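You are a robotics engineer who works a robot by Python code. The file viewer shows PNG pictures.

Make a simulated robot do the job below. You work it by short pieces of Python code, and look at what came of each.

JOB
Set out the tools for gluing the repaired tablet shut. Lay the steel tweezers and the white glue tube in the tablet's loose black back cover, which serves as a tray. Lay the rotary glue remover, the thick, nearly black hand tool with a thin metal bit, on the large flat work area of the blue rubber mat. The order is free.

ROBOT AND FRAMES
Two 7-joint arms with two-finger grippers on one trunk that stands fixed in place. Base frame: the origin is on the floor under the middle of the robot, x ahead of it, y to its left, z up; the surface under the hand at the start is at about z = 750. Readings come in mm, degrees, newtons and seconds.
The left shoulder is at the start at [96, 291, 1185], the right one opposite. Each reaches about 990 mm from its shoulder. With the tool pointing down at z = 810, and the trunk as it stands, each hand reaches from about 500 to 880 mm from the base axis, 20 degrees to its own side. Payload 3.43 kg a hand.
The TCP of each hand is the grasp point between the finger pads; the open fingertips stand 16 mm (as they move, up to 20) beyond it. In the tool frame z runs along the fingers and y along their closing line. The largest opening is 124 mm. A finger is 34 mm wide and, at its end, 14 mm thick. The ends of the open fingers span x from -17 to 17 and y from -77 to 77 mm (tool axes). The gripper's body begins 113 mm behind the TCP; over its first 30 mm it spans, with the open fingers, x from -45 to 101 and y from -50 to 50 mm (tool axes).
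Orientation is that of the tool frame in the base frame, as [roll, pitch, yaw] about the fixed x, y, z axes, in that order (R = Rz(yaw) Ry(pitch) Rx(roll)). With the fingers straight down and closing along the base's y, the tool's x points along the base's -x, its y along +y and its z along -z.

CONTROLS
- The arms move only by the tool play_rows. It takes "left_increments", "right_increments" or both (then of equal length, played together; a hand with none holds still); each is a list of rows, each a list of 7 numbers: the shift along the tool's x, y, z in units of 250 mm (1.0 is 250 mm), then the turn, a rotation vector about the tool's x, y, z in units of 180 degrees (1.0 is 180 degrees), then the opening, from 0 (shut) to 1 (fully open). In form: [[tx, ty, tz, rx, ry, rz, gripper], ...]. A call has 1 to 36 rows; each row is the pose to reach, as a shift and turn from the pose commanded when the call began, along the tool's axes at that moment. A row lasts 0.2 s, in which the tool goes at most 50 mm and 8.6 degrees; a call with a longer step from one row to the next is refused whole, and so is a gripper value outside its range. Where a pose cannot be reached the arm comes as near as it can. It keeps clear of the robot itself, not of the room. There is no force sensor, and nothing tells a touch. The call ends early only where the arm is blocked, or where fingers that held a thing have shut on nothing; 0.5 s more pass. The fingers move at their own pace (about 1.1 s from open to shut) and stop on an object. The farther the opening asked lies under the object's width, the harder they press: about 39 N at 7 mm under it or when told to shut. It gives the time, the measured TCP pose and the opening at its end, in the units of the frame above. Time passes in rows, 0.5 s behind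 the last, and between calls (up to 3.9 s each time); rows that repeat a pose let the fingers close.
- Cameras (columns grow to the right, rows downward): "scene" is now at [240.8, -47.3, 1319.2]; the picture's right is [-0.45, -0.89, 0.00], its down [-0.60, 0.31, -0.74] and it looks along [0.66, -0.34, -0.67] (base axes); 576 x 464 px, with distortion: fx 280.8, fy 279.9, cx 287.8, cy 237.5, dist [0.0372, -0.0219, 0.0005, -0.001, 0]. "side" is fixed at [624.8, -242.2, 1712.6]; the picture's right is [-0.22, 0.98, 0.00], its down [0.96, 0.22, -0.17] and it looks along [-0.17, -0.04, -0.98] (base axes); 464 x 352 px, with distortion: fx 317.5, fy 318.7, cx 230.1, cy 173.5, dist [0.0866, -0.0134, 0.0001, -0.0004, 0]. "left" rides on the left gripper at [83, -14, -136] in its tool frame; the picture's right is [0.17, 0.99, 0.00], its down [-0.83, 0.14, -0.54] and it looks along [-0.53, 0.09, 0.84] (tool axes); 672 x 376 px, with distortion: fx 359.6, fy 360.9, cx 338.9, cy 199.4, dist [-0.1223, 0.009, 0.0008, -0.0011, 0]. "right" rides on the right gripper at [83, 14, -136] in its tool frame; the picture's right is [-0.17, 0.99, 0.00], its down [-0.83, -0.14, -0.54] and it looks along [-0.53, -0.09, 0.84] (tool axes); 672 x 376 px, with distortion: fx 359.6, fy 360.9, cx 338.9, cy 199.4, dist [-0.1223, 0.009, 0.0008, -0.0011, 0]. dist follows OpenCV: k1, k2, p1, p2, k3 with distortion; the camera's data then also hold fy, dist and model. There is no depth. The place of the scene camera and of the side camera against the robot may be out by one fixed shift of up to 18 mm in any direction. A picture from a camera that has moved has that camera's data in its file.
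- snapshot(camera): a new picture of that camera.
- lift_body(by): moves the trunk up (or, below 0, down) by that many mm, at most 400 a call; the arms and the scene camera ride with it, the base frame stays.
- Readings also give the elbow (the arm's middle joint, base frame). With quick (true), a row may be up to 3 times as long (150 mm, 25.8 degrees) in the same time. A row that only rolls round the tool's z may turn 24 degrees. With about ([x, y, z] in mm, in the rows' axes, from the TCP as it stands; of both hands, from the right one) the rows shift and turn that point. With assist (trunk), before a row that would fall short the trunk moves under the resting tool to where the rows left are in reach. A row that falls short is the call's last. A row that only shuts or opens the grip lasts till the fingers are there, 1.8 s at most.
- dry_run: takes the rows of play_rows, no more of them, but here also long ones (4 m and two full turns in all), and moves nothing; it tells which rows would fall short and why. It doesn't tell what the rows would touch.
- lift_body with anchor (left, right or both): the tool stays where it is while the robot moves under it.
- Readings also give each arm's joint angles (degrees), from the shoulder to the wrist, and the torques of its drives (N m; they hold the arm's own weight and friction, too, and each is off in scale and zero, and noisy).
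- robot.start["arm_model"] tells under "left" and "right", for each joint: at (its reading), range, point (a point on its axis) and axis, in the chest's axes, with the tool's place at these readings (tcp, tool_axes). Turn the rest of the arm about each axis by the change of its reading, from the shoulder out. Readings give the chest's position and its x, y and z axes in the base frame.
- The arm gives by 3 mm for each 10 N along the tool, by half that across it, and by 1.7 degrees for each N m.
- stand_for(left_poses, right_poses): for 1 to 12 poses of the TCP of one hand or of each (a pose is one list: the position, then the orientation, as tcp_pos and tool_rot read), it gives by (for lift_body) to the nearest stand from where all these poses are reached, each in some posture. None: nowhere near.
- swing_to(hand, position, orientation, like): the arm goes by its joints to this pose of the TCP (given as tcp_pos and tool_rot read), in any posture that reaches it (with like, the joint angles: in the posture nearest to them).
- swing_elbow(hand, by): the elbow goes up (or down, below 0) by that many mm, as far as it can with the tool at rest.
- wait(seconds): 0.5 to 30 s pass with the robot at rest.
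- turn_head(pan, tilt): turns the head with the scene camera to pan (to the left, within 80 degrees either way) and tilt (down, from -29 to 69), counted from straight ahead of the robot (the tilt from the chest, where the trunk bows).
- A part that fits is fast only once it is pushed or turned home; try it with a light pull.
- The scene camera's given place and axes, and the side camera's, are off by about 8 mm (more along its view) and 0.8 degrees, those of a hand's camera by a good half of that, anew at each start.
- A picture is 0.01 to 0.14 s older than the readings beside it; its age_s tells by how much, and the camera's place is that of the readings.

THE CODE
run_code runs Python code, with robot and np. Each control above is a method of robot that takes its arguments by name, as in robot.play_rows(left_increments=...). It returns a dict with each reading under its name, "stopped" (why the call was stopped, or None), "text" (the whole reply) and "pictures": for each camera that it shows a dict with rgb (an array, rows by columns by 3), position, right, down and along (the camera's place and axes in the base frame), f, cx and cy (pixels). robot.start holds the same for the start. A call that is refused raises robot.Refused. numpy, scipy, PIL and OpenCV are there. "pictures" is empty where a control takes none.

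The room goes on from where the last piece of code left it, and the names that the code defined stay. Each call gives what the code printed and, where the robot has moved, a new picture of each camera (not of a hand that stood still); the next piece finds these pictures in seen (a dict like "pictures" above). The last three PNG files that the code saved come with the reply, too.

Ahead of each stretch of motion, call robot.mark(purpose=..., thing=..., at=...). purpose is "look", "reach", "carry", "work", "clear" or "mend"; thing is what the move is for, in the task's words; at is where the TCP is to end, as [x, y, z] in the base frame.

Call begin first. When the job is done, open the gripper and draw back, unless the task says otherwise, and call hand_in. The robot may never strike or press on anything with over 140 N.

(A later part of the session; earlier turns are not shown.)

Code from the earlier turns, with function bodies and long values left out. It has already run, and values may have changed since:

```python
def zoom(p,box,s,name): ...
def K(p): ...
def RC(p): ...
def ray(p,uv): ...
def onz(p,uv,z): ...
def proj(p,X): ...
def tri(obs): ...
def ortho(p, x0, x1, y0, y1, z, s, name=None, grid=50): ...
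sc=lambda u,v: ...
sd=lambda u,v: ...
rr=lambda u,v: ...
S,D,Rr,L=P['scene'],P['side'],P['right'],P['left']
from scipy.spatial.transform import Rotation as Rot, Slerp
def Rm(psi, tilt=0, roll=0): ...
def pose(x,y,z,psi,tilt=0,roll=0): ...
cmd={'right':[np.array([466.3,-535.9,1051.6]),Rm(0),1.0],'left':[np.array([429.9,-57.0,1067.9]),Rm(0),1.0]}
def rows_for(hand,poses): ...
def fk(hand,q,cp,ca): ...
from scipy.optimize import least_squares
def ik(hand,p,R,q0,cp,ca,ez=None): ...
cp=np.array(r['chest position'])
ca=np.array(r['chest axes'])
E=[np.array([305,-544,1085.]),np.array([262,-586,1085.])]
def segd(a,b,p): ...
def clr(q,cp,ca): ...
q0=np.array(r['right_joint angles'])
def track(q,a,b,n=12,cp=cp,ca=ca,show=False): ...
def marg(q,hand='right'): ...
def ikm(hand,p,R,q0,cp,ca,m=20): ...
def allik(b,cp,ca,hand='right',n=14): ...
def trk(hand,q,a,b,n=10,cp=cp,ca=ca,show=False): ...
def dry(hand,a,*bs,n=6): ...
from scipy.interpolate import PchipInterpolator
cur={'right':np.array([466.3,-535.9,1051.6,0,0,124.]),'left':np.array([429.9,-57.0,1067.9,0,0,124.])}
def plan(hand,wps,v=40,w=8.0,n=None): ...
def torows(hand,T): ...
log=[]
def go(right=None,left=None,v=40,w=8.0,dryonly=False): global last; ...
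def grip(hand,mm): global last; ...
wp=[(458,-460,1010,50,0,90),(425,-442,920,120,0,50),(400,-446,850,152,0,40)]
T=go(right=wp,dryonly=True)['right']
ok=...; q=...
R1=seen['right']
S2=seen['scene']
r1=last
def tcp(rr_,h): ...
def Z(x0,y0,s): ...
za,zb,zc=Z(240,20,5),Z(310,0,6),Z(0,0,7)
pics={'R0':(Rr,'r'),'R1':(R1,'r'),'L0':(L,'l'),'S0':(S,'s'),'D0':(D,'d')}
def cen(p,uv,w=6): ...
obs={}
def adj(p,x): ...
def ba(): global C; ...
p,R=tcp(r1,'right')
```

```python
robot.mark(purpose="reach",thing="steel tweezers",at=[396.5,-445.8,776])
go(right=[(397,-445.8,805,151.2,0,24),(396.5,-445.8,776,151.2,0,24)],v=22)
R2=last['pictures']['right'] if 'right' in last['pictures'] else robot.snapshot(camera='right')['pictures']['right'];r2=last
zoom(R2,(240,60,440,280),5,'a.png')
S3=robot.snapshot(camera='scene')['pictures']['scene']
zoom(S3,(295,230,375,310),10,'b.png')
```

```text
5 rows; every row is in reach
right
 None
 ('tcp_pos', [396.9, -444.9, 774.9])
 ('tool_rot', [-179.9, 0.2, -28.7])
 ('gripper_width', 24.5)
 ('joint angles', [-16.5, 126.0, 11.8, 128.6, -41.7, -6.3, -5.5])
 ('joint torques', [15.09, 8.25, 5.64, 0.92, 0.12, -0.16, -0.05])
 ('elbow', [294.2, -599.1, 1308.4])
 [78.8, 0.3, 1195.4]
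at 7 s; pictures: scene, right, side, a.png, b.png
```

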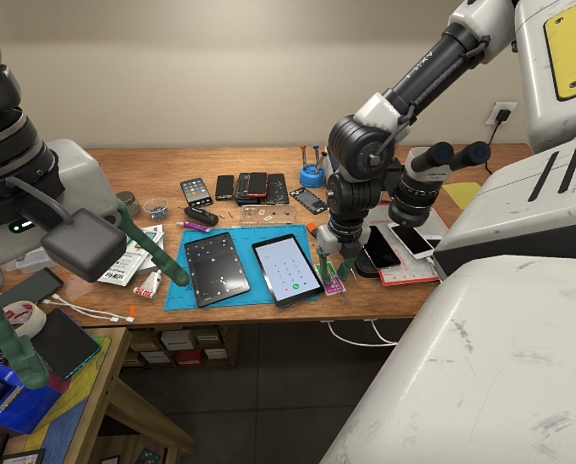

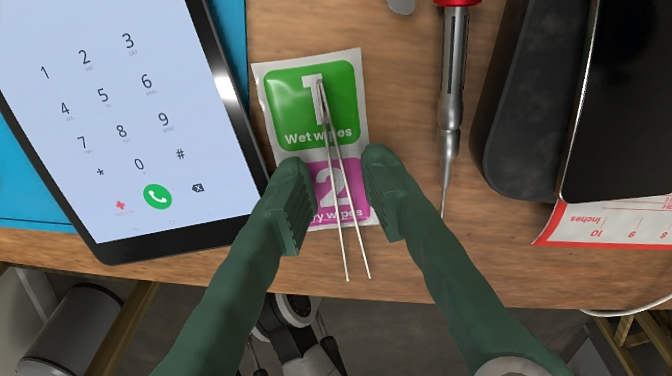

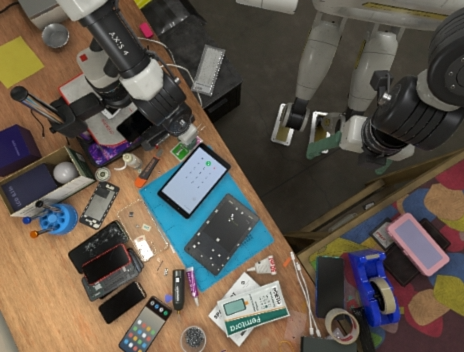

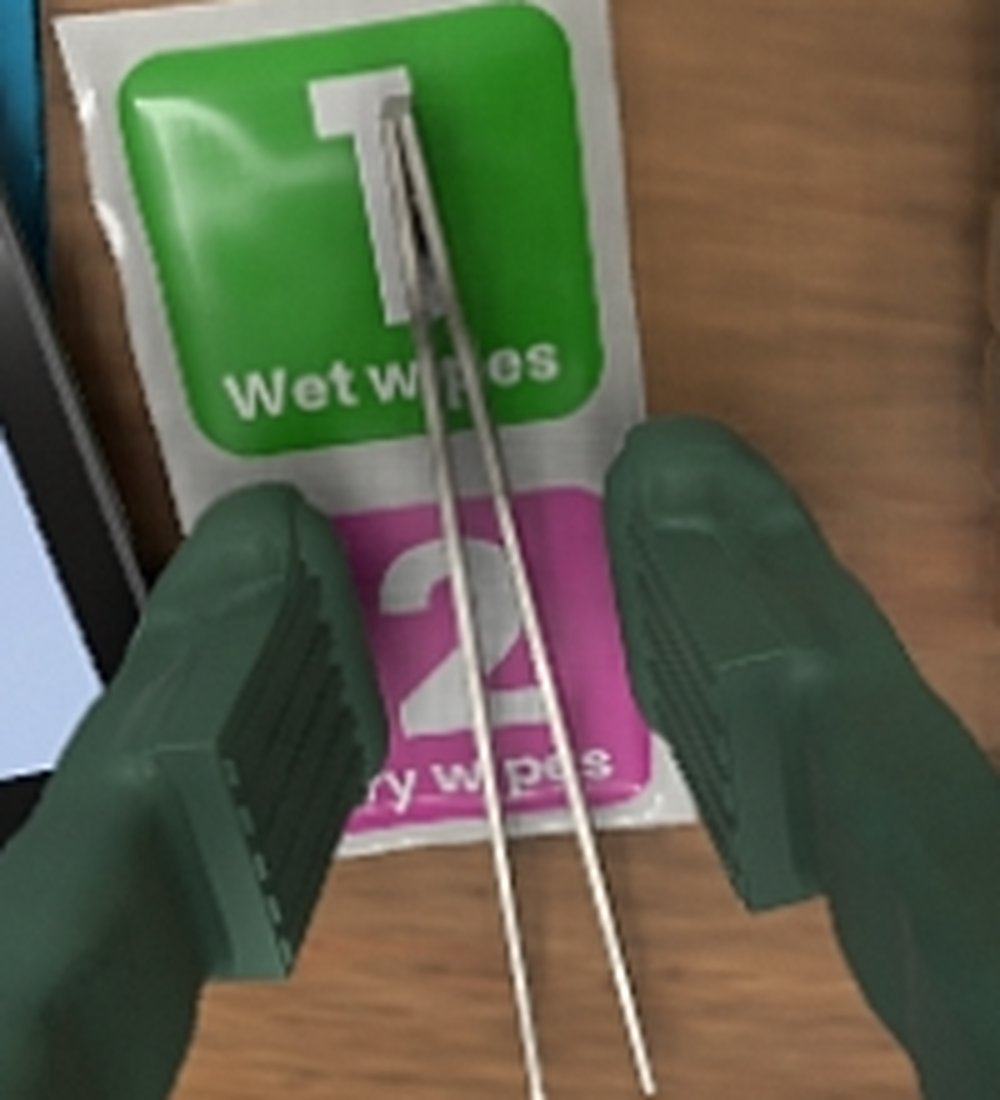

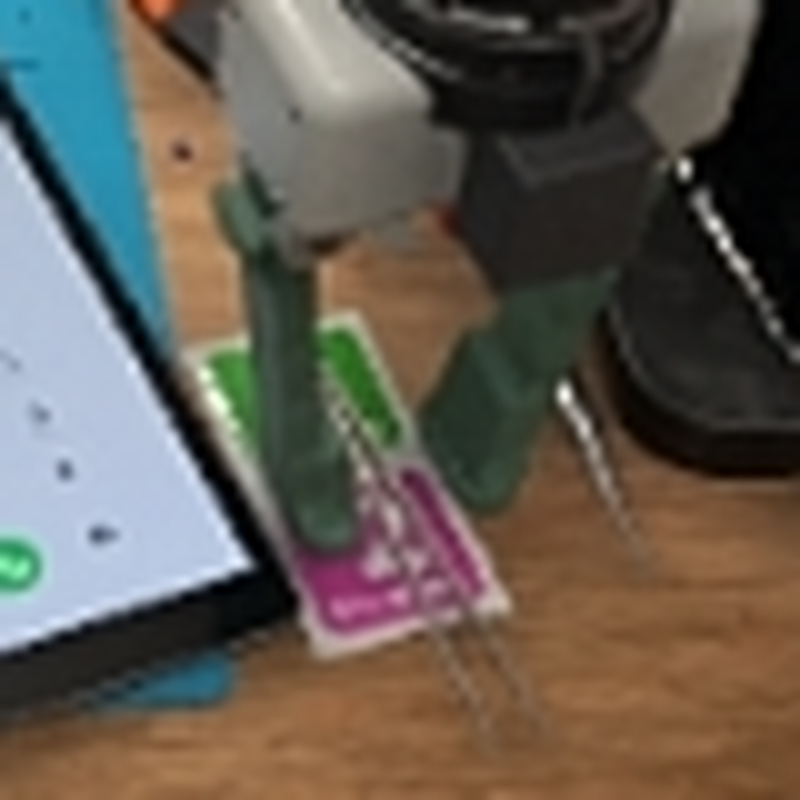

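```python
z2=Z(240,60,5)
pics['R2']=(R2,'r')
for nm,a in [('cross',(121,205)),('star',(100,172)),('hash',(180,154)),('one',(45,72)),('bs',(198,188))]: obs[nm]['R2']=cen(R2,a,10)
obs['green']['R2']=cen(R2,(157,196),17)
obs['pB']['R2']=z2(53,18);obs['pA']['R2']=(360.5,46.8);obs['one_l']['R2']=z2(307,82)
obs['one_r']={'R1':za(453,158),'R2':z2(408,66)}
obs['two_bl']={'R1':za(439,670),'R2':z2(404,738)}
obs['tipR']={'R1':za(625,970),'R2':z2(650,1093)}
obs['tj']={'R1':za(446,190),'R2':z2(395,115)}
ba()
def intool(k,rd,uv,x,h='right'):
    p,R=tcp(rd,h);o,d=ray(C[k],uv);o=R.inv().apply(o-p);d=R.inv().apply(d);return (o+d*(x-o[0])/d[0]).round(1)
for X in (13,15,17):
    print(X,intool('R2',r2,z2(218,742),X),intool('R2',r2,z2(287,978),-X),intool('R2',r2,z2(718,668),X),intool('R2',r2,z2(750,912),-X),intool('R1',r1,za(143,950),X),intool('R1',r1,za(790,848),X))
p,R=tcp(r2,'right')
for z in (758,761): print([R.inv().apply(onz(C['R2'],z2(*u),z)-p).round(1) for u in ((395,115),(462,600),(527,600))])
print((proj(C['R2'],p+R.apply([[0,14,16],[0,14,20],[8,14,20],[-8,14,20],[0,-14,16],[0,-14,20],[-8,-14,20]]))-[240,60]+.5)*5)
```

```text
{'d': [-5.41, -0.27, 7.4, -0.02, 0.43, 0.56], 'l': [0.42, -0.32, 2.78, 0.06, -0.3, 0.04], 'r': [0.18, -0.87, -3.78, -0.11, 0.1, -0.33], 's': [3.48, -1.62, -12.73, 0.28, -0.03, 0.37]} rms 0.33
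cross [ 457.7 -343.3  760.8] [0.9 1.2 3.2] 0.1
star [ 476.6 -352.6  760.7] [1.  1.1 3.2] 0.2
hash [ 454.9 -394.3  760.7] [0.8 1.  3.2] 0.1
one [ 525.  -376.3  761. ] [1.  1.1 3.2] 0.3
three [ 504.1 -418.7  761.5] [0.9 1.  3.3] 0.1
bs [ 437.  -386.1  760.8] [0.8 1.  3.2] 0.1
pA [ 437.3 -490.5  752.1] [0.8 0.8 3.4] 0.5
pB [ 462.4 -448.5  752.3] [0.8 0.9 3.3] 0.3
one_l [ 444.  -462.3  753. ] [0.8 0.8 3.3] 0.2
matFR [ 572.8 -547.8  755.5] [1.8 1.2 4.8] 0.1
matNL [ 624.6 -121.8  754.6] [2.2 2.2 3.8] 0.3
green [ 447.4 -364.6  760.6] [0.9 1.1 3.2] 0.3
cdot [ 658.5 -282.9  756.8] [2.  1.8 4. ] 0.3
one_r [ 439.5 -470.4  753.8] [1.2 1.3 7.4] 0.0
two_bl [ 385.1 -424.1  753.7] [1.5 1.4 4.2] 0.0
tipR [ 327.6 -415.3  756.8] [2.1 1.5 3.9] 0.2
tj [ 437.9 -468.1  760.5] [1.2 1.3 6.4] 0.2
13 [ 13.  -18.3 -26.8] [-13.  -19.4 -24.5] [ 13.   20.1 -26.9] [-13.   20.4 -24.1] [ 13. -27. -22.] [ 13.   24.5 -21.3]
15 [ 15.  -17.3 -30. ] [-15.  -20.1 -22.1] [ 15.   20.  -30.1] [-15.   20.5 -21.8] [ 15.  -25.9 -25.2] [ 15.   24.2 -24.5]
17 [ 17.  -16.4 -33.2] [-17.  -20.8 -19.7] [ 17.   19.9 -33.3] [-17.   20.6 -19.4] [ 17.  -24.7 -28.4] [ 17.   24.  -27.7]
[array([46.6,  0.4, 16.7]), array([-2.1, -2.7, 16.9]), array([-3.3,  3.7, 16.9])]
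[array([47.3,  0.7, 13.7]), array([-0.5, -2.4, 13.9]), array([-1.6,  3.9, 13.9])]
[[624.85352208 560.74287867]
 [622.36380974 541.95198078]
 [611.20104517 470.61941645]
 [632.97996925 610.18851869]
 [347.87975991 603.73533939]
 [350.56788377 584.3883459 ]
 [367.02702113 650.79614312]]
at 7 s; pictures: none, as the robot has not moved
```

```python
robot.mark(purpose="reach",thing="steel tweezers",at=[396.5,-445.9,773.3])
go(right=[(396.5,-445.9,773.3,151.2,0,24)],v=22)
grip('right',0)
def snap(c): return robot.snapshot(camera=c)['pictures'][c]
R3=snap('right');r3=last
zoom(R3,(240,60,440,280),5,'a.png')
ortho(C['D0'],480,800,-420,-140,756,3,'b.png',grid=20)
ortho(C['R0'],480,800,-420,-140,756,3,'c.png',grid=20)
```

```text
2 rows; every row is in reach
right
 None
 ('tcp_pos', [396.9, -446.8, 773.6])
 ('tool_rot', [-179.8, 0.2, -28.7])
 ('gripper_width', 24.5)
 ('joint angles', [-17.0, 125.9, 11.9, 128.3, -41.4, -6.4, -5.7])
 ('joint torques', [14.79, 9.53, 5.79, 0.24, 0.05, -0.04, -0.06])
 ('elbow', [294.8, -600.3, 1306.2])
 [78.9, 0.2, 1195.4]
None [396.7, -446.3, 773.6] [-179.9, 0.2, -28.7] 0.0 [14.05, 8.95, 5.36, 0.1, -0.03, 0.02, -0.03]
at 9 s; pictures: scene, right, side, a.png, b.png, c.png
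```

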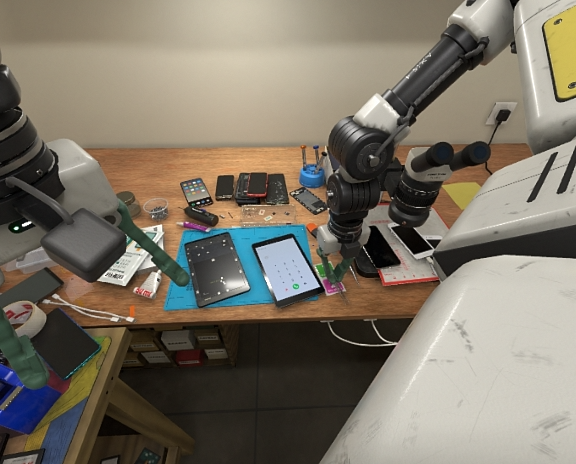

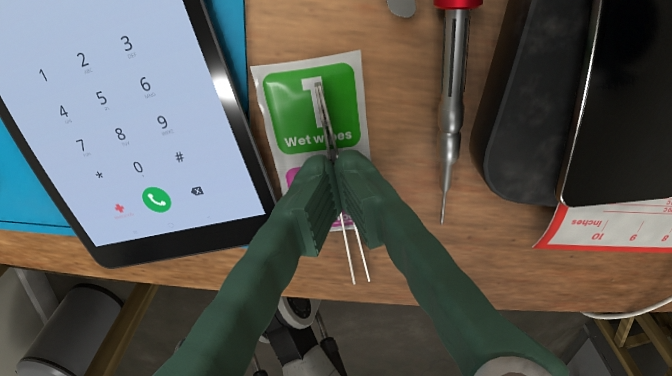

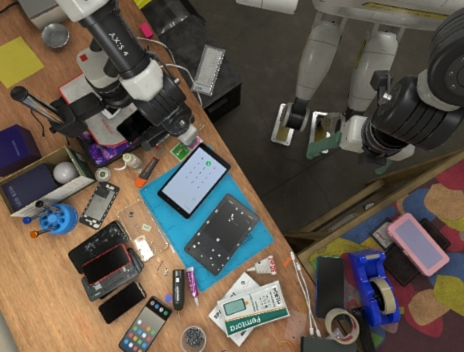

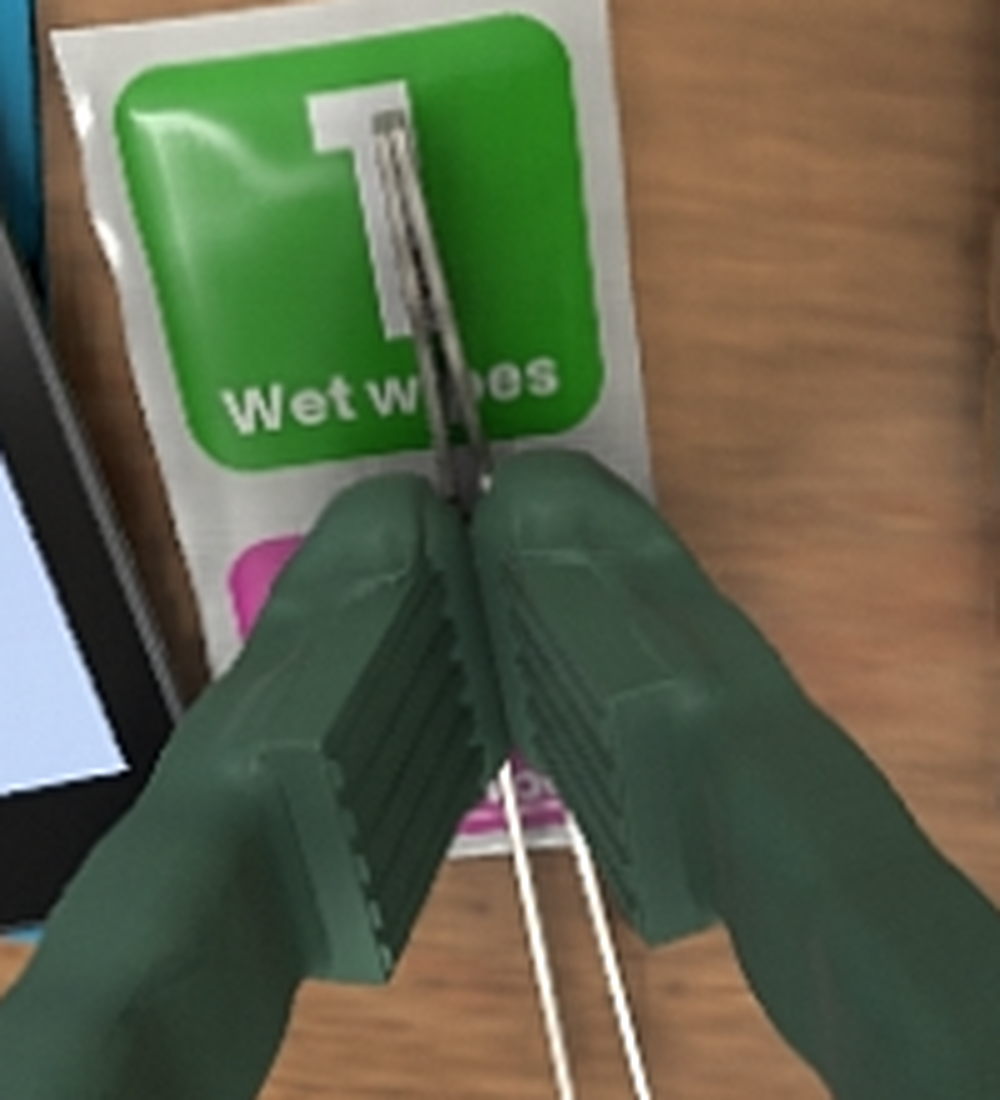

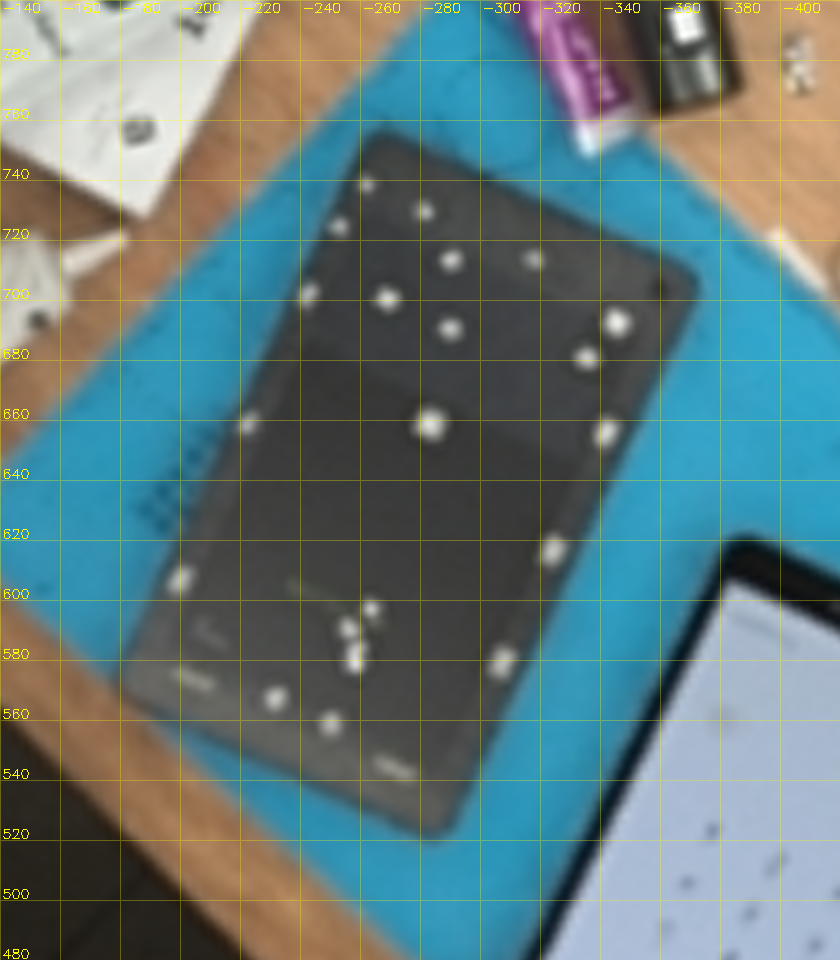

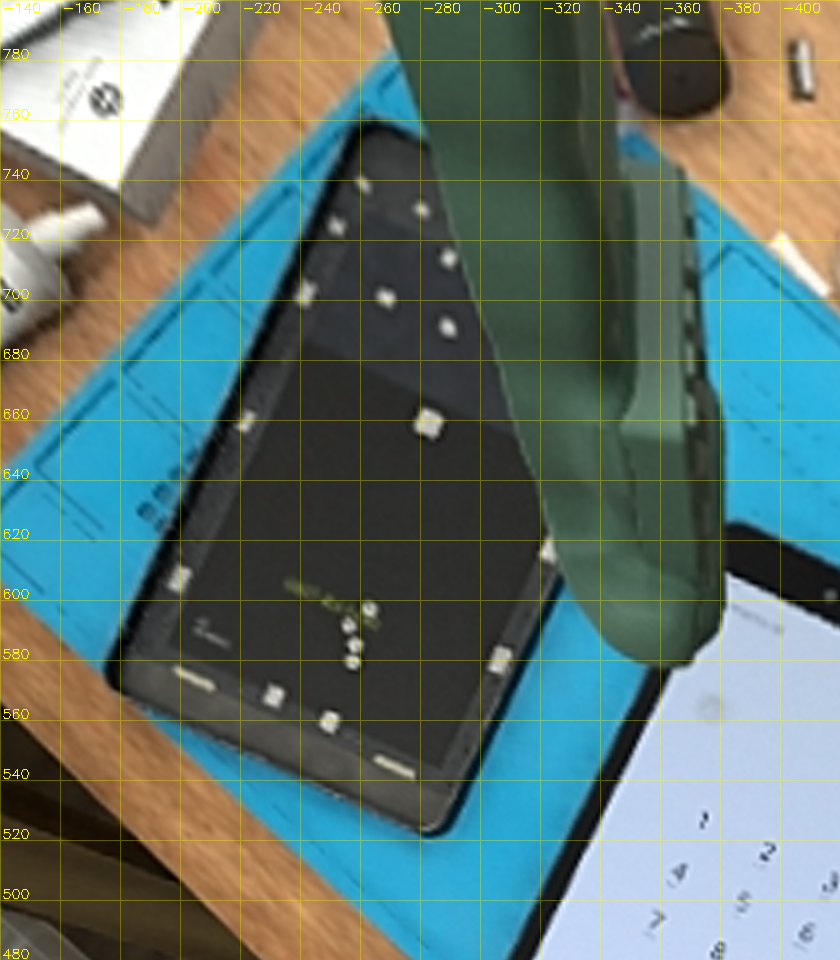

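```python
robot.mark(purpose="mend",thing="steel tweezers",at=[396.5,-445.9,769.6])
last=robot.play_rows(right_increments=torows('right',np.array([[396.5,-445.9,773.0,151.2,0,13],[396.5,-445.9,771.3,151.2,0,13],[396.5,-445.9,769.6,151.2,0,13]])))
cur['right']=np.array([396.5,-445.9,769.6,151.2,0,13]);print(last['right_tcp_pos'],last['right_gripper_width'],last['right_joint torques'],last['stopped'])
grip('right',0)
R4=snap('right');r4=last
zoom(R4,(240,70,440,290),5,'a.png')
print(R2['position'],R3['position'],R4['position'])
```

```text
[396.9, -446.7, 770.0] 13.1 [14.67, 8.59, 5.12, 0.61, 0.03, 0.04, -0.06] None
None [396.9, -446.7, 770.0] [-179.8, 0.2, -28.7] 7.3 [14.6, 8.89, 5.64, 0.51, -0.08, -0.13, -0.03]
[ 461.6 -497.7  912.9] [ 463.8 -499.1  911.4] [ 461.7 -498.   907.3]
at 11 s; pictures: scene, right, side, a.png
```

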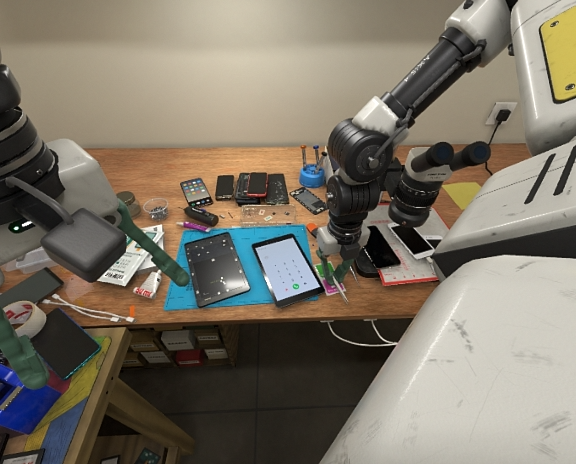

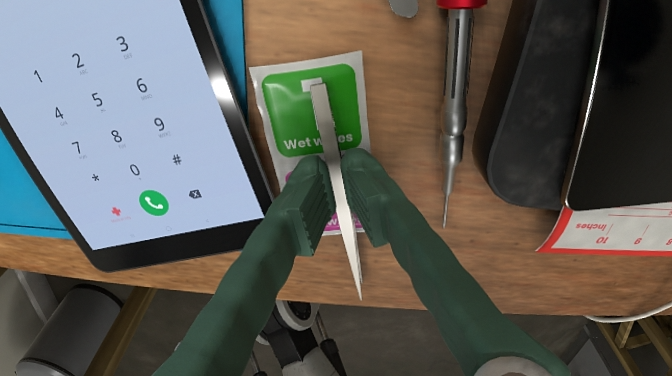

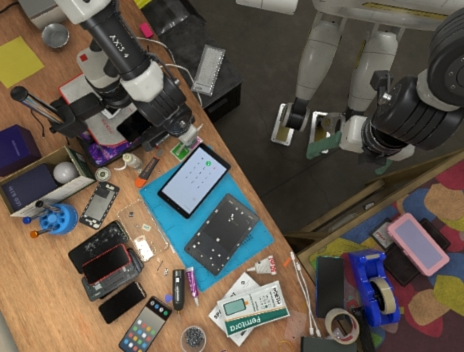

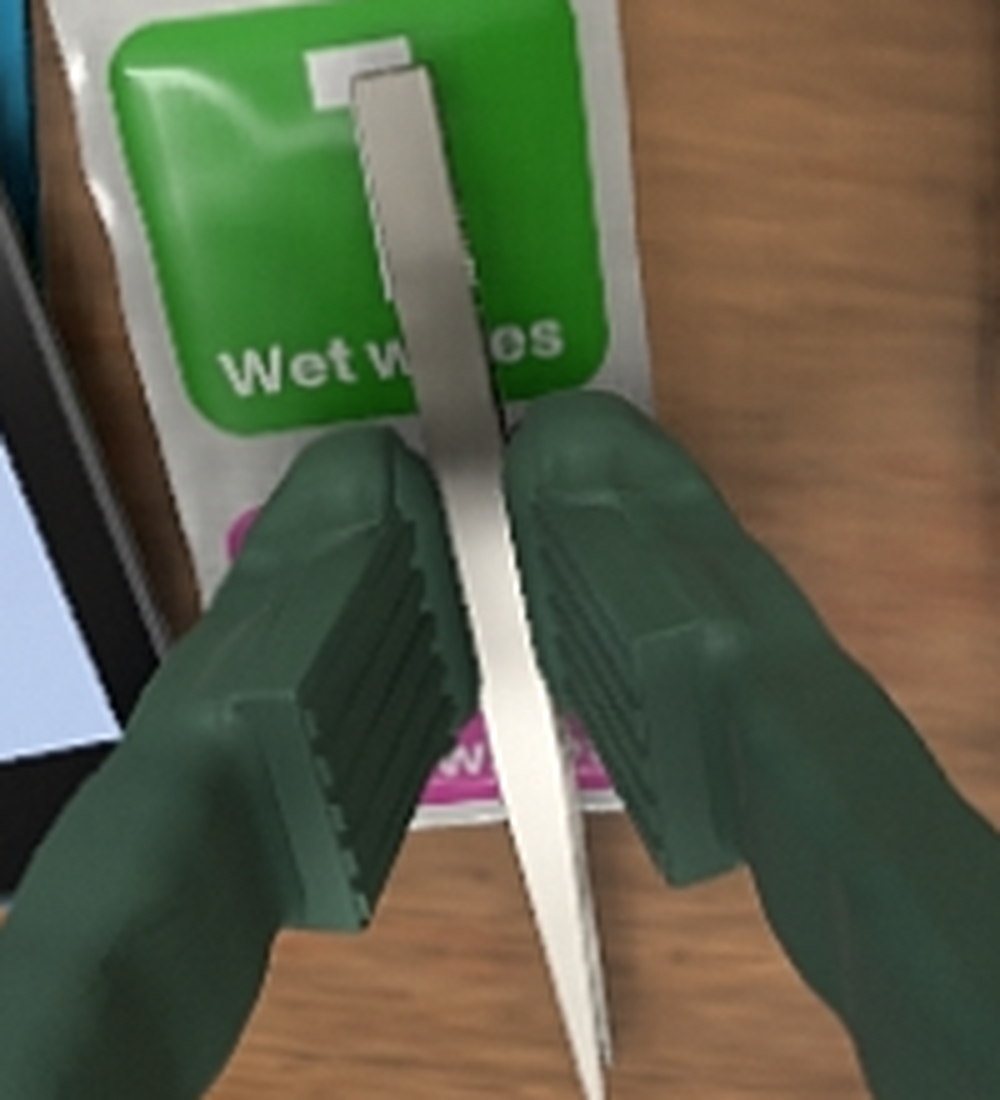

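```python
cc=np.array([638,-276.]);u_=np.array([.912,-.410]);n_=np.array([.410,.912])
t=cc+5*u_-32*n_;print(t)
robot.mark(purpose="carry",thing="steel tweezers",at=[t[0],t[1],773])
go(right=[(399,-443,805,151.2,0,0),(450,-405,835,152,0,0),(590,-325,825,155,0,0),(t[0],t[1],790,155.8,0,0)],v=32)
R5=snap('right');r5=last
zoom(R5,(100,0,500,376),3,'a.png')
```

```text
[ 629.44  -307.234]
12 rows; every row is in reach
right
 None
 ('tcp_pos', [630.5, -307.3, 791.2])
 ('tool_rot', [-180.0, -0.3, -24.2])
 ('gripper_width', 7.3)
 ('joint angles', [-49.8, 146.7, 65.1, 86.1, -68.9, 6.4, -12.8])
 ('joint torques', [24.51, 0.74, 8.67, -1.7, 0.09, -0.08, 0.0])
 ('elbow', [433.1, -476.9, 1209.2])
 [78.2, -0.9, 1197.6]
at 14 s; pictures: scene, right, side, a.png
```

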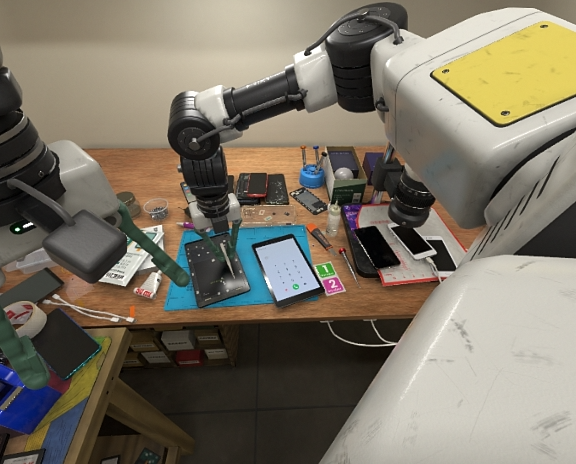

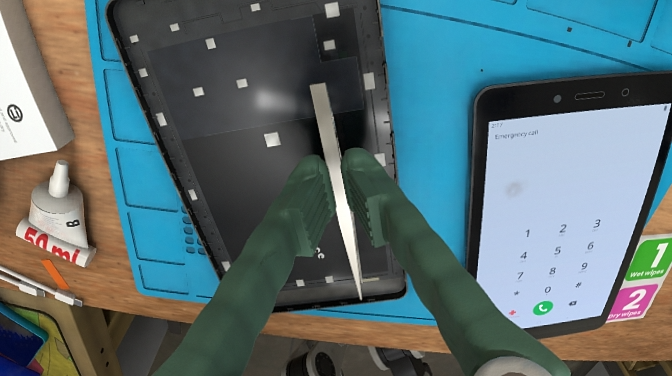

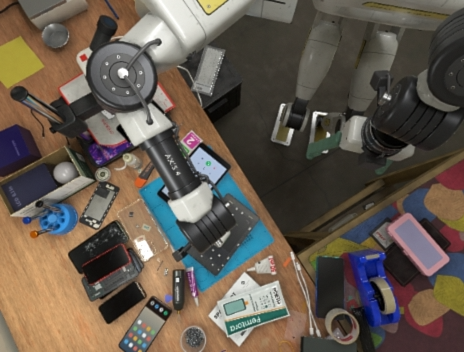

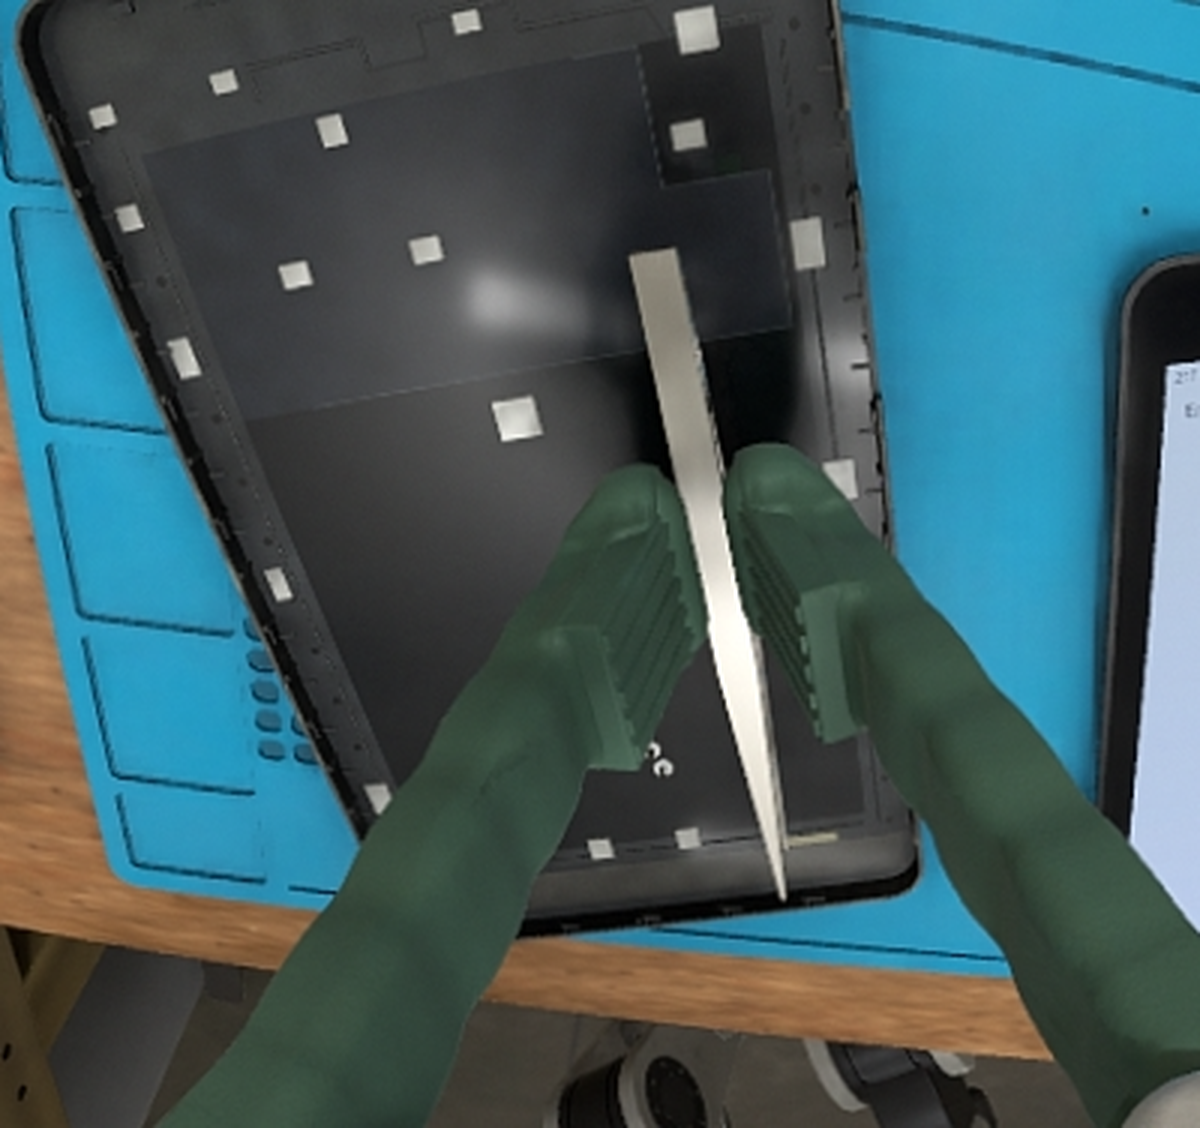

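```python
z5=Z(100,0,3);pics['R5']=(R5,'r')
def cenb(p,uv,w=4):
    for _ in range(2):
        u,v=int(round(uv[0])),int(round(uv[1]));a=p['rgb'][v-w:v+w+1,u-w:u+w+1,0].astype(float)
        d=np.clip(a-(a.max()*.35+np.percentile(a,20)*.65),0,None);yy,xx=np.mgrid[-w:w+1,-w:w+1];uv=(u+(d*xx).sum()/d.sum(),v+(d*yy).sum()/d.sum())
    return uv
o3=lambda c,r_:(800-r_/3,-140-c/3,756)
for nm,a,b in [('cdot',(517,418),(429,423)),('c1',(426,250),(449,328)),('c2',(295,275),(386,298)),('c3',(223,82),(423,210)),('c4',(600,849),(274,696)),('c5',(688,838),(330,722)),('c6',(278,584),(247,422))]:
    obs[nm]={'R5':z5(*a),'R0':cenb(Rr,proj(C['R0'],o3(*b))[0]),'D0':cenb(D,proj(C['D0'],o3(*b))[0],2)}
for nm,a in [('cross',(512,313)),('star',(516,294)),('hash',(578,286)),('one',(528,233)),('bs',(572,303)),('three',(597,223))]: obs[nm]['R5']=cen(R5,a,7)
obs['green']['R5']=cen(R5,(543,308),11)
ba()
ortho(C['R5'],460,760,-480,-80,755,3,'a.png',grid=20)
```

```text
{'d': [-4.96, 1.17, 5.04, 0.0, 0.42, 0.38], 'l': [1.65, 0.47, 2.57, 0.09, -0.3, -0.06], 'r': [0.44, -0.94, -2.55, -0.22, 0.25, -0.55], 's': [3.24, -2.51, -14.6, 0.32, 0.04, 0.22]} rms 0.65
cross [ 458.4 -342.2  758.6] [0.7 0.8 2.6] 3.7
star [ 477.3 -352.4  759.1] [0.7 0.8 2.6] 0.2
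hash [ 455.5 -394.1  759.2] [0.7 0.7 2.6] 0.2
one [ 525.9 -376.2  759.2] [0.7 0.7 2.6] 0.3
three [ 504.8 -418.7  759.4] [0.7 0.7 2.6] 0.2
bs [ 437.5 -385.9  759.2] [0.7 0.7 2.6] 0.2
pA [ 437.3 -490.5  750.5] [0.7 0.7 2.8] 0.4
pB [ 462.7 -448.4  750.6] [0.7 0.7 2.7] 0.3
one_l [ 444.2 -462.2  751.4] [0.7 0.7 2.7] 0.3
matFR [ 573.4 -548.4  752.9] [1.6 1.  4.1] 0.2
matNL [ 627.3 -120.7  751.7] [1.6 1.5 3.2] 0.3
green [ 448.1 -364.4  759. ] [0.7 0.8 2.6] 0.3
cdot [ 661.  -282.9  753.4] [1.1 1.2 2.9] 0.1
one_r [ 439.6 -470.3  752.4] [1.1 1.3 7.2] 0.0
two_bl [ 385.4 -423.6  752. ] [1.4 1.4 3.8] 0.1
tipR [ 327.7 -414.5  754.9] [2.  1.4 3.6] 0.2
tj [ 438.1 -468.   759.1] [1.1 1.2 6.2] 0.2
c1 [ 692.7 -289.6  753.5] [1.1 1.2 3. ] 0.1
c2 [ 702.8 -268.7  753.4] [1.1 1.4 3.1] 0.2
c3 [ 732.1 -281.1  753.5] [1.2 1.4 3.3] 0.1
c4 [ 569.7 -230.7  753.6] [1.1 1.1 2.7] 0.1
c5 [ 561.1 -249.3  753.6] [1.1 1.1 2.7] 0.1
c6 [ 661.6 -221.7  753.5] [1.2 1.4 2.9] 0.1
at 14 s; pictures: a.png
```

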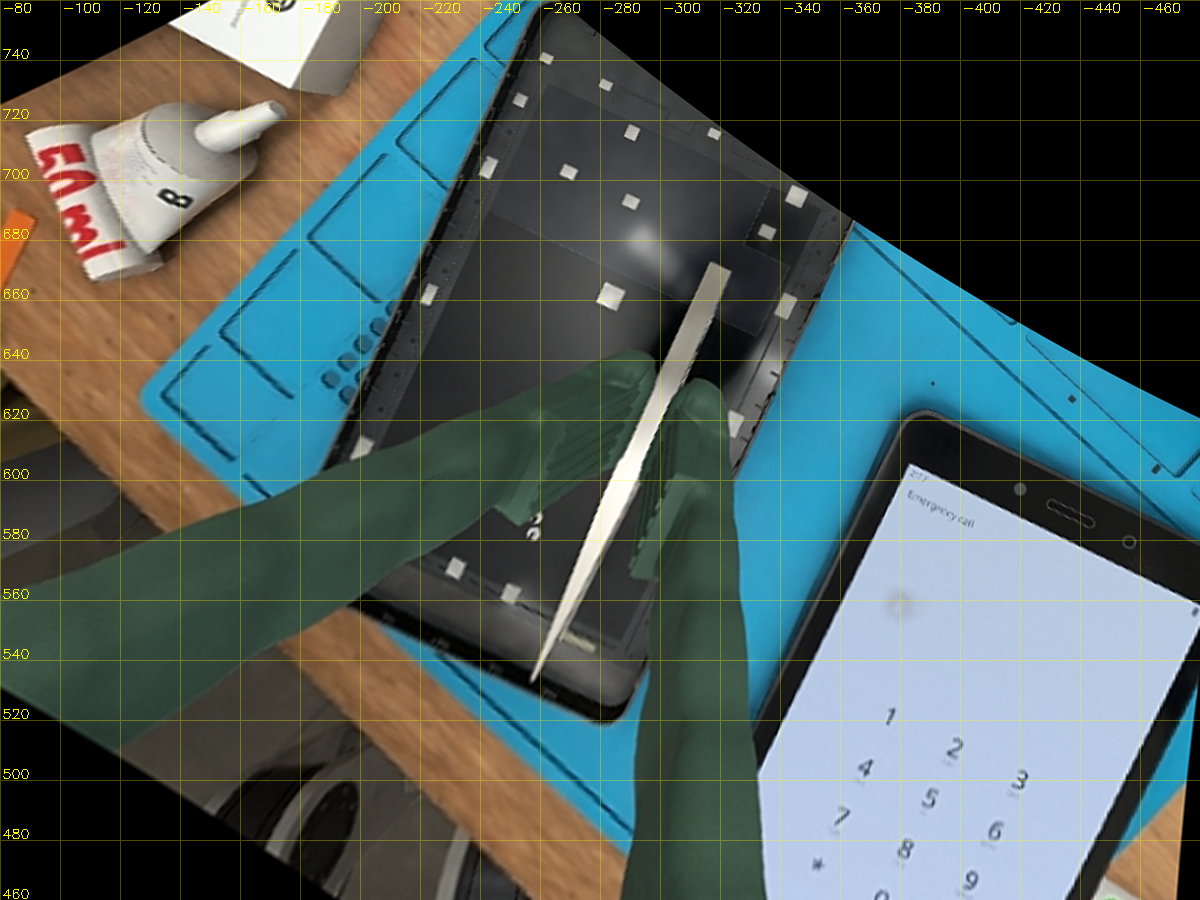

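```python
del obs['cross']['R5']
robot.mark(purpose="carry",thing="steel tweezers",at=[t[0],t[1],771.3])
go(right=[(t[0],t[1],771.3,155.8,0,0)],v=12)
if cur['right'][2]<775:
    robot.mark(purpose="clear",thing="steel tweezers",at=[t[0],t[1],771.3])
    grip('right',19)
R6=snap('right');r6=last
zoom(R6,(200,40,460,330),4,'a.png')
ortho(C['D0'],720,940,-450,-250,765,5,'b.png',grid=20)
ortho(C['R0'],720,940,-450,-250,765,5,'c.png',grid=20)
```

```text
4 rows; every row is in reach
right
 None
 ('tcp_pos', [631.1, -307.0, 773.3])
 ('tool_rot', [179.9, -0.3, -24.3])
 ('gripper_width', 7.3)
 ('joint angles', [-51.9, 146.6, 65.8, 85.0, -68.4, 5.0, -13.7])
 ('joint torques', [24.69, 0.41, 8.82, -1.63, -0.11, -0.03, -0.02])
 ('elbow', [432.6, -479.8, 1194.8])
 [79.6, -0.9, 1195.3]
None [631.0, -307.8, 771.3] [179.9, -0.2, -24.3] 18.8 [25.29, 0.04, 8.74, -1.45, 0.02, -0.09, -0.04]
at 16 s; pictures: scene, right, side, a.png, b.png, c.png
```

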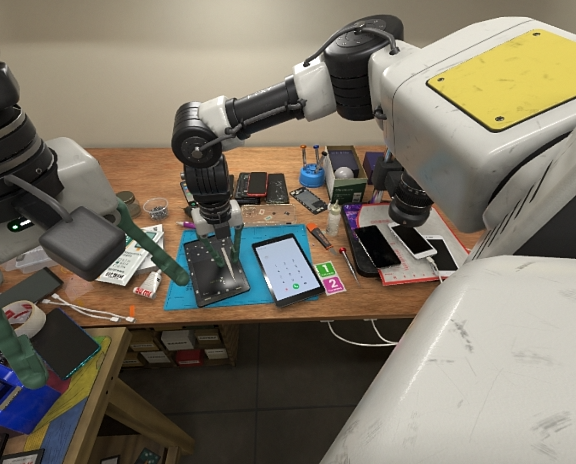

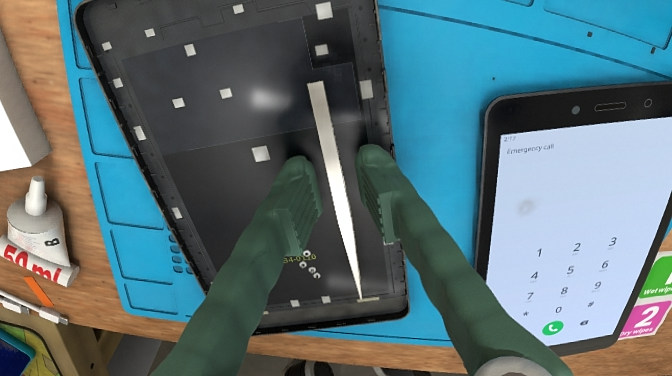

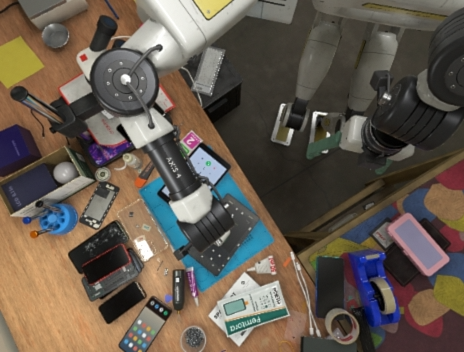

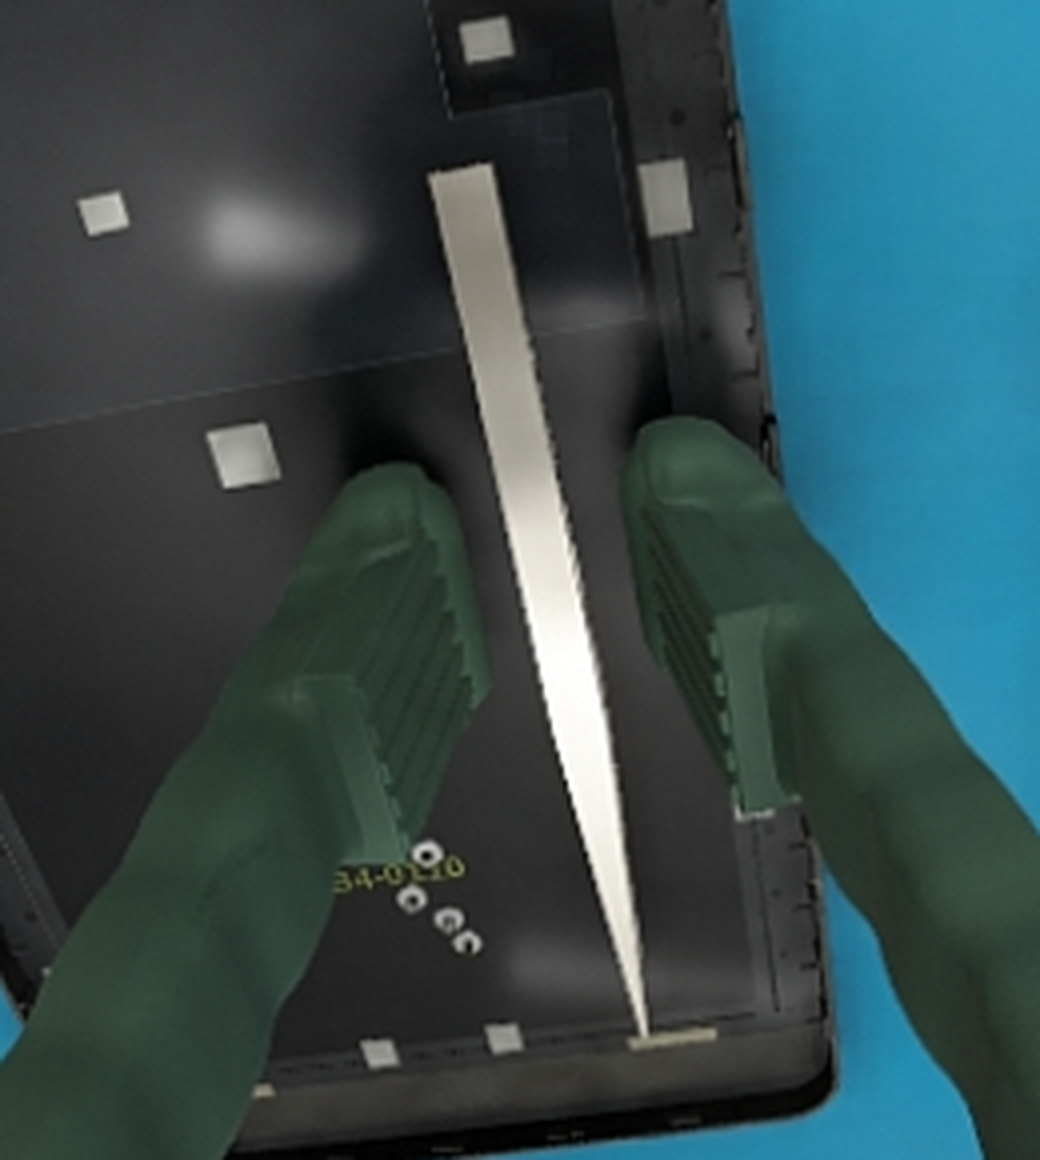

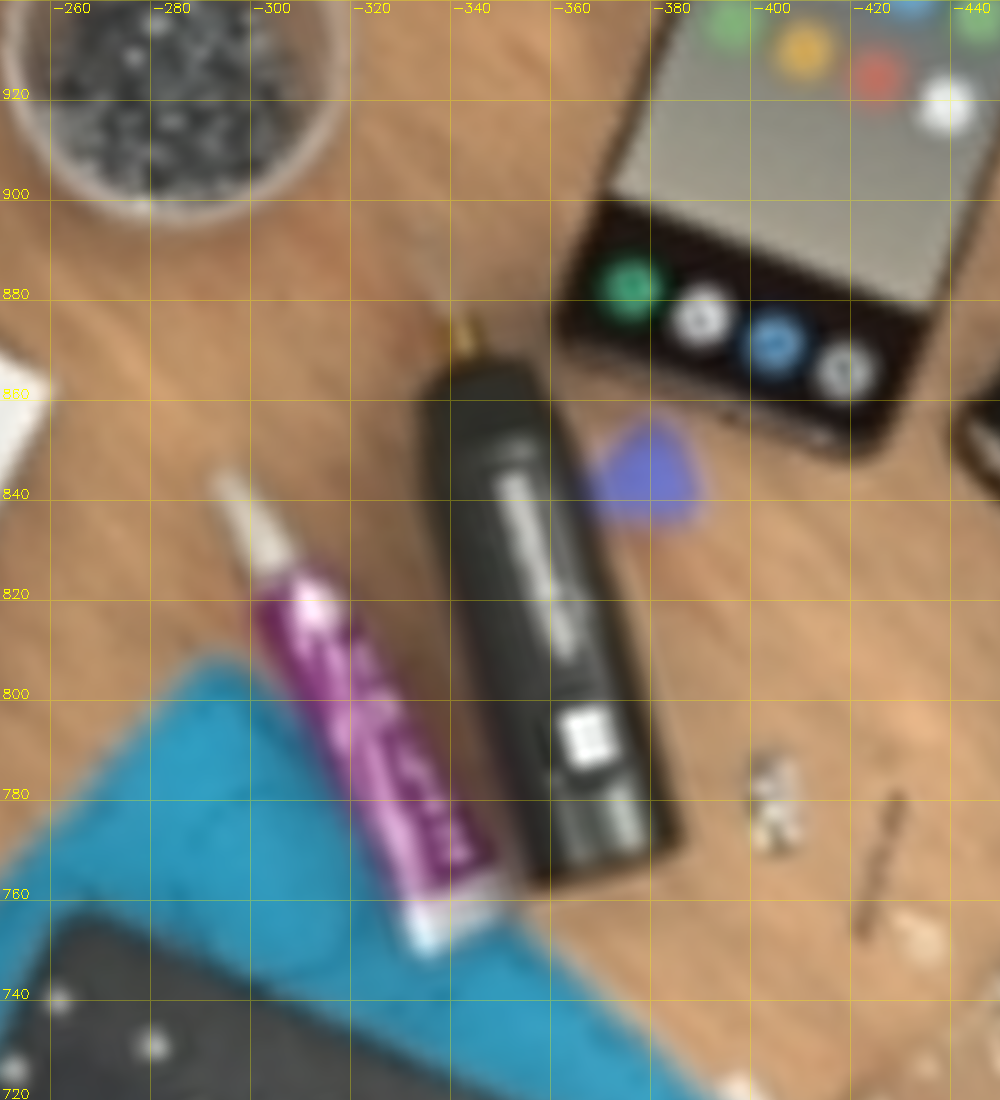

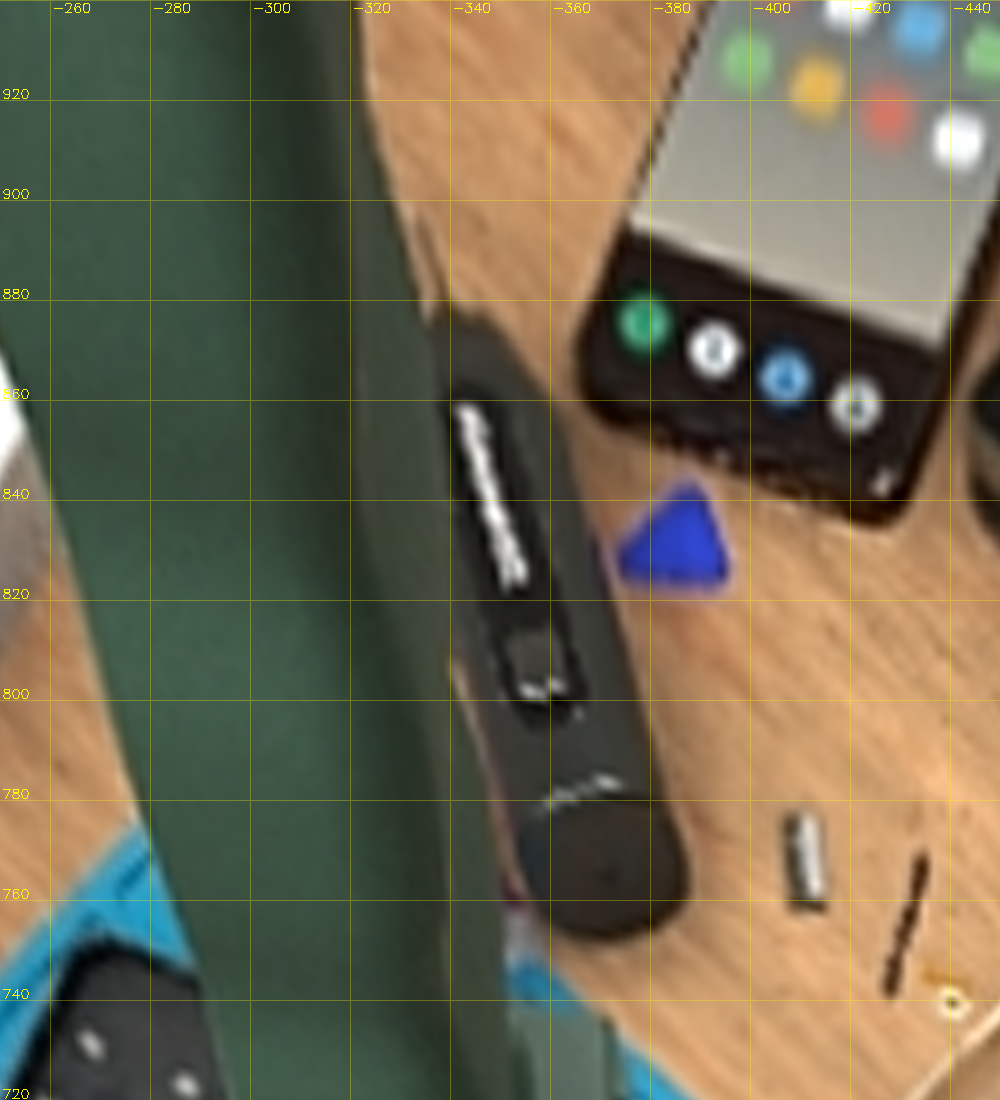

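```python
def dry2(hand,wps,n=6):
    a=cur[hand];T=[]
    for b in wps:
        b=np.array(list(b)+[40],float)
        T+=[a*(1-s)+s*b for s in np.linspace(0,1,n+1)[1:]];a=b
    print(wps[-1],robot.dry_run(**{hand+'_increments':torows(hand,np.array(T))})['text'][:190])
for tl in (20,23,25,27):
    dry2('right',[(632,-309,805,156,-2),(790,-365,840,194.5,-tl),(818,-358,778,194.5,-tl),(800,-362,825,194.5,-tl),(595,-346,815,155,-tl),(595,-346,782,155,-tl)])
for ps,tl in ((118,25),(118,30),(118,35),(128,30),(128,35),(135,35)):
    dry2('left',[(680,-95,850,118,-tl),(705,-140,775,118,-tl),(700,-140,820,118,-tl),(641,-264,820,ps,-tl),(641,-264,778,ps,-tl)])
```

```text
(595, -346, 782, 155, -20) right hand would fall short: row 15, 16, 17, 18, 19, 20, 21, 22 (row 15: joint 2 at its end (1 is at the shoulder); short by 5.0 mm and 0.0 degrees; another posture of the arm reaches the la
(595, -346, 782, 155, -23) right hand would fall short: row 18 (row 18: joint 1, 2 at its end (1 is at the shoulder); short by 11.0 mm and 0.0 degrees; another posture of the arm reaches the last pose; with assist the
(595, -346, 782, 155, -25) every row is in reach
(595, -346, 782, 155, -27) every row is in reach
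(641, -264, 778, 118, -25) left hand would fall short: row 21, 22, 23, 24, 25, 26, 27, 28, 29, 30 (row 21: the arm would meet the robot's body; short by 22.0 mm and 0.0 degrees; no clear posture reaches the last pose 
(641, -264, 778, 118, -30) left hand would fall short: row 23, 24, 25, 26, 27, 28, 29, 30 (row 23: the arm would meet the robot's body; short by 12.0 mm and 0.0 degrees; no clear posture reaches the last pose from her
(641, -264, 778, 118, -35) every row is in reach
(641, -264, 778, 128, -30) left hand would fall short: row 23, 24, 25, 26, 27, 28, 29, 30 (row 23: the arm would meet the robot's body; short by 12.0 mm and 1.0 degrees; no clear posture reaches the last pose from her
(641, -264, 778, 128, -35) every row is in reach
(641, -264, 778, 135, -35) every row is in reach
at 16 s; pictures: scene, side
```

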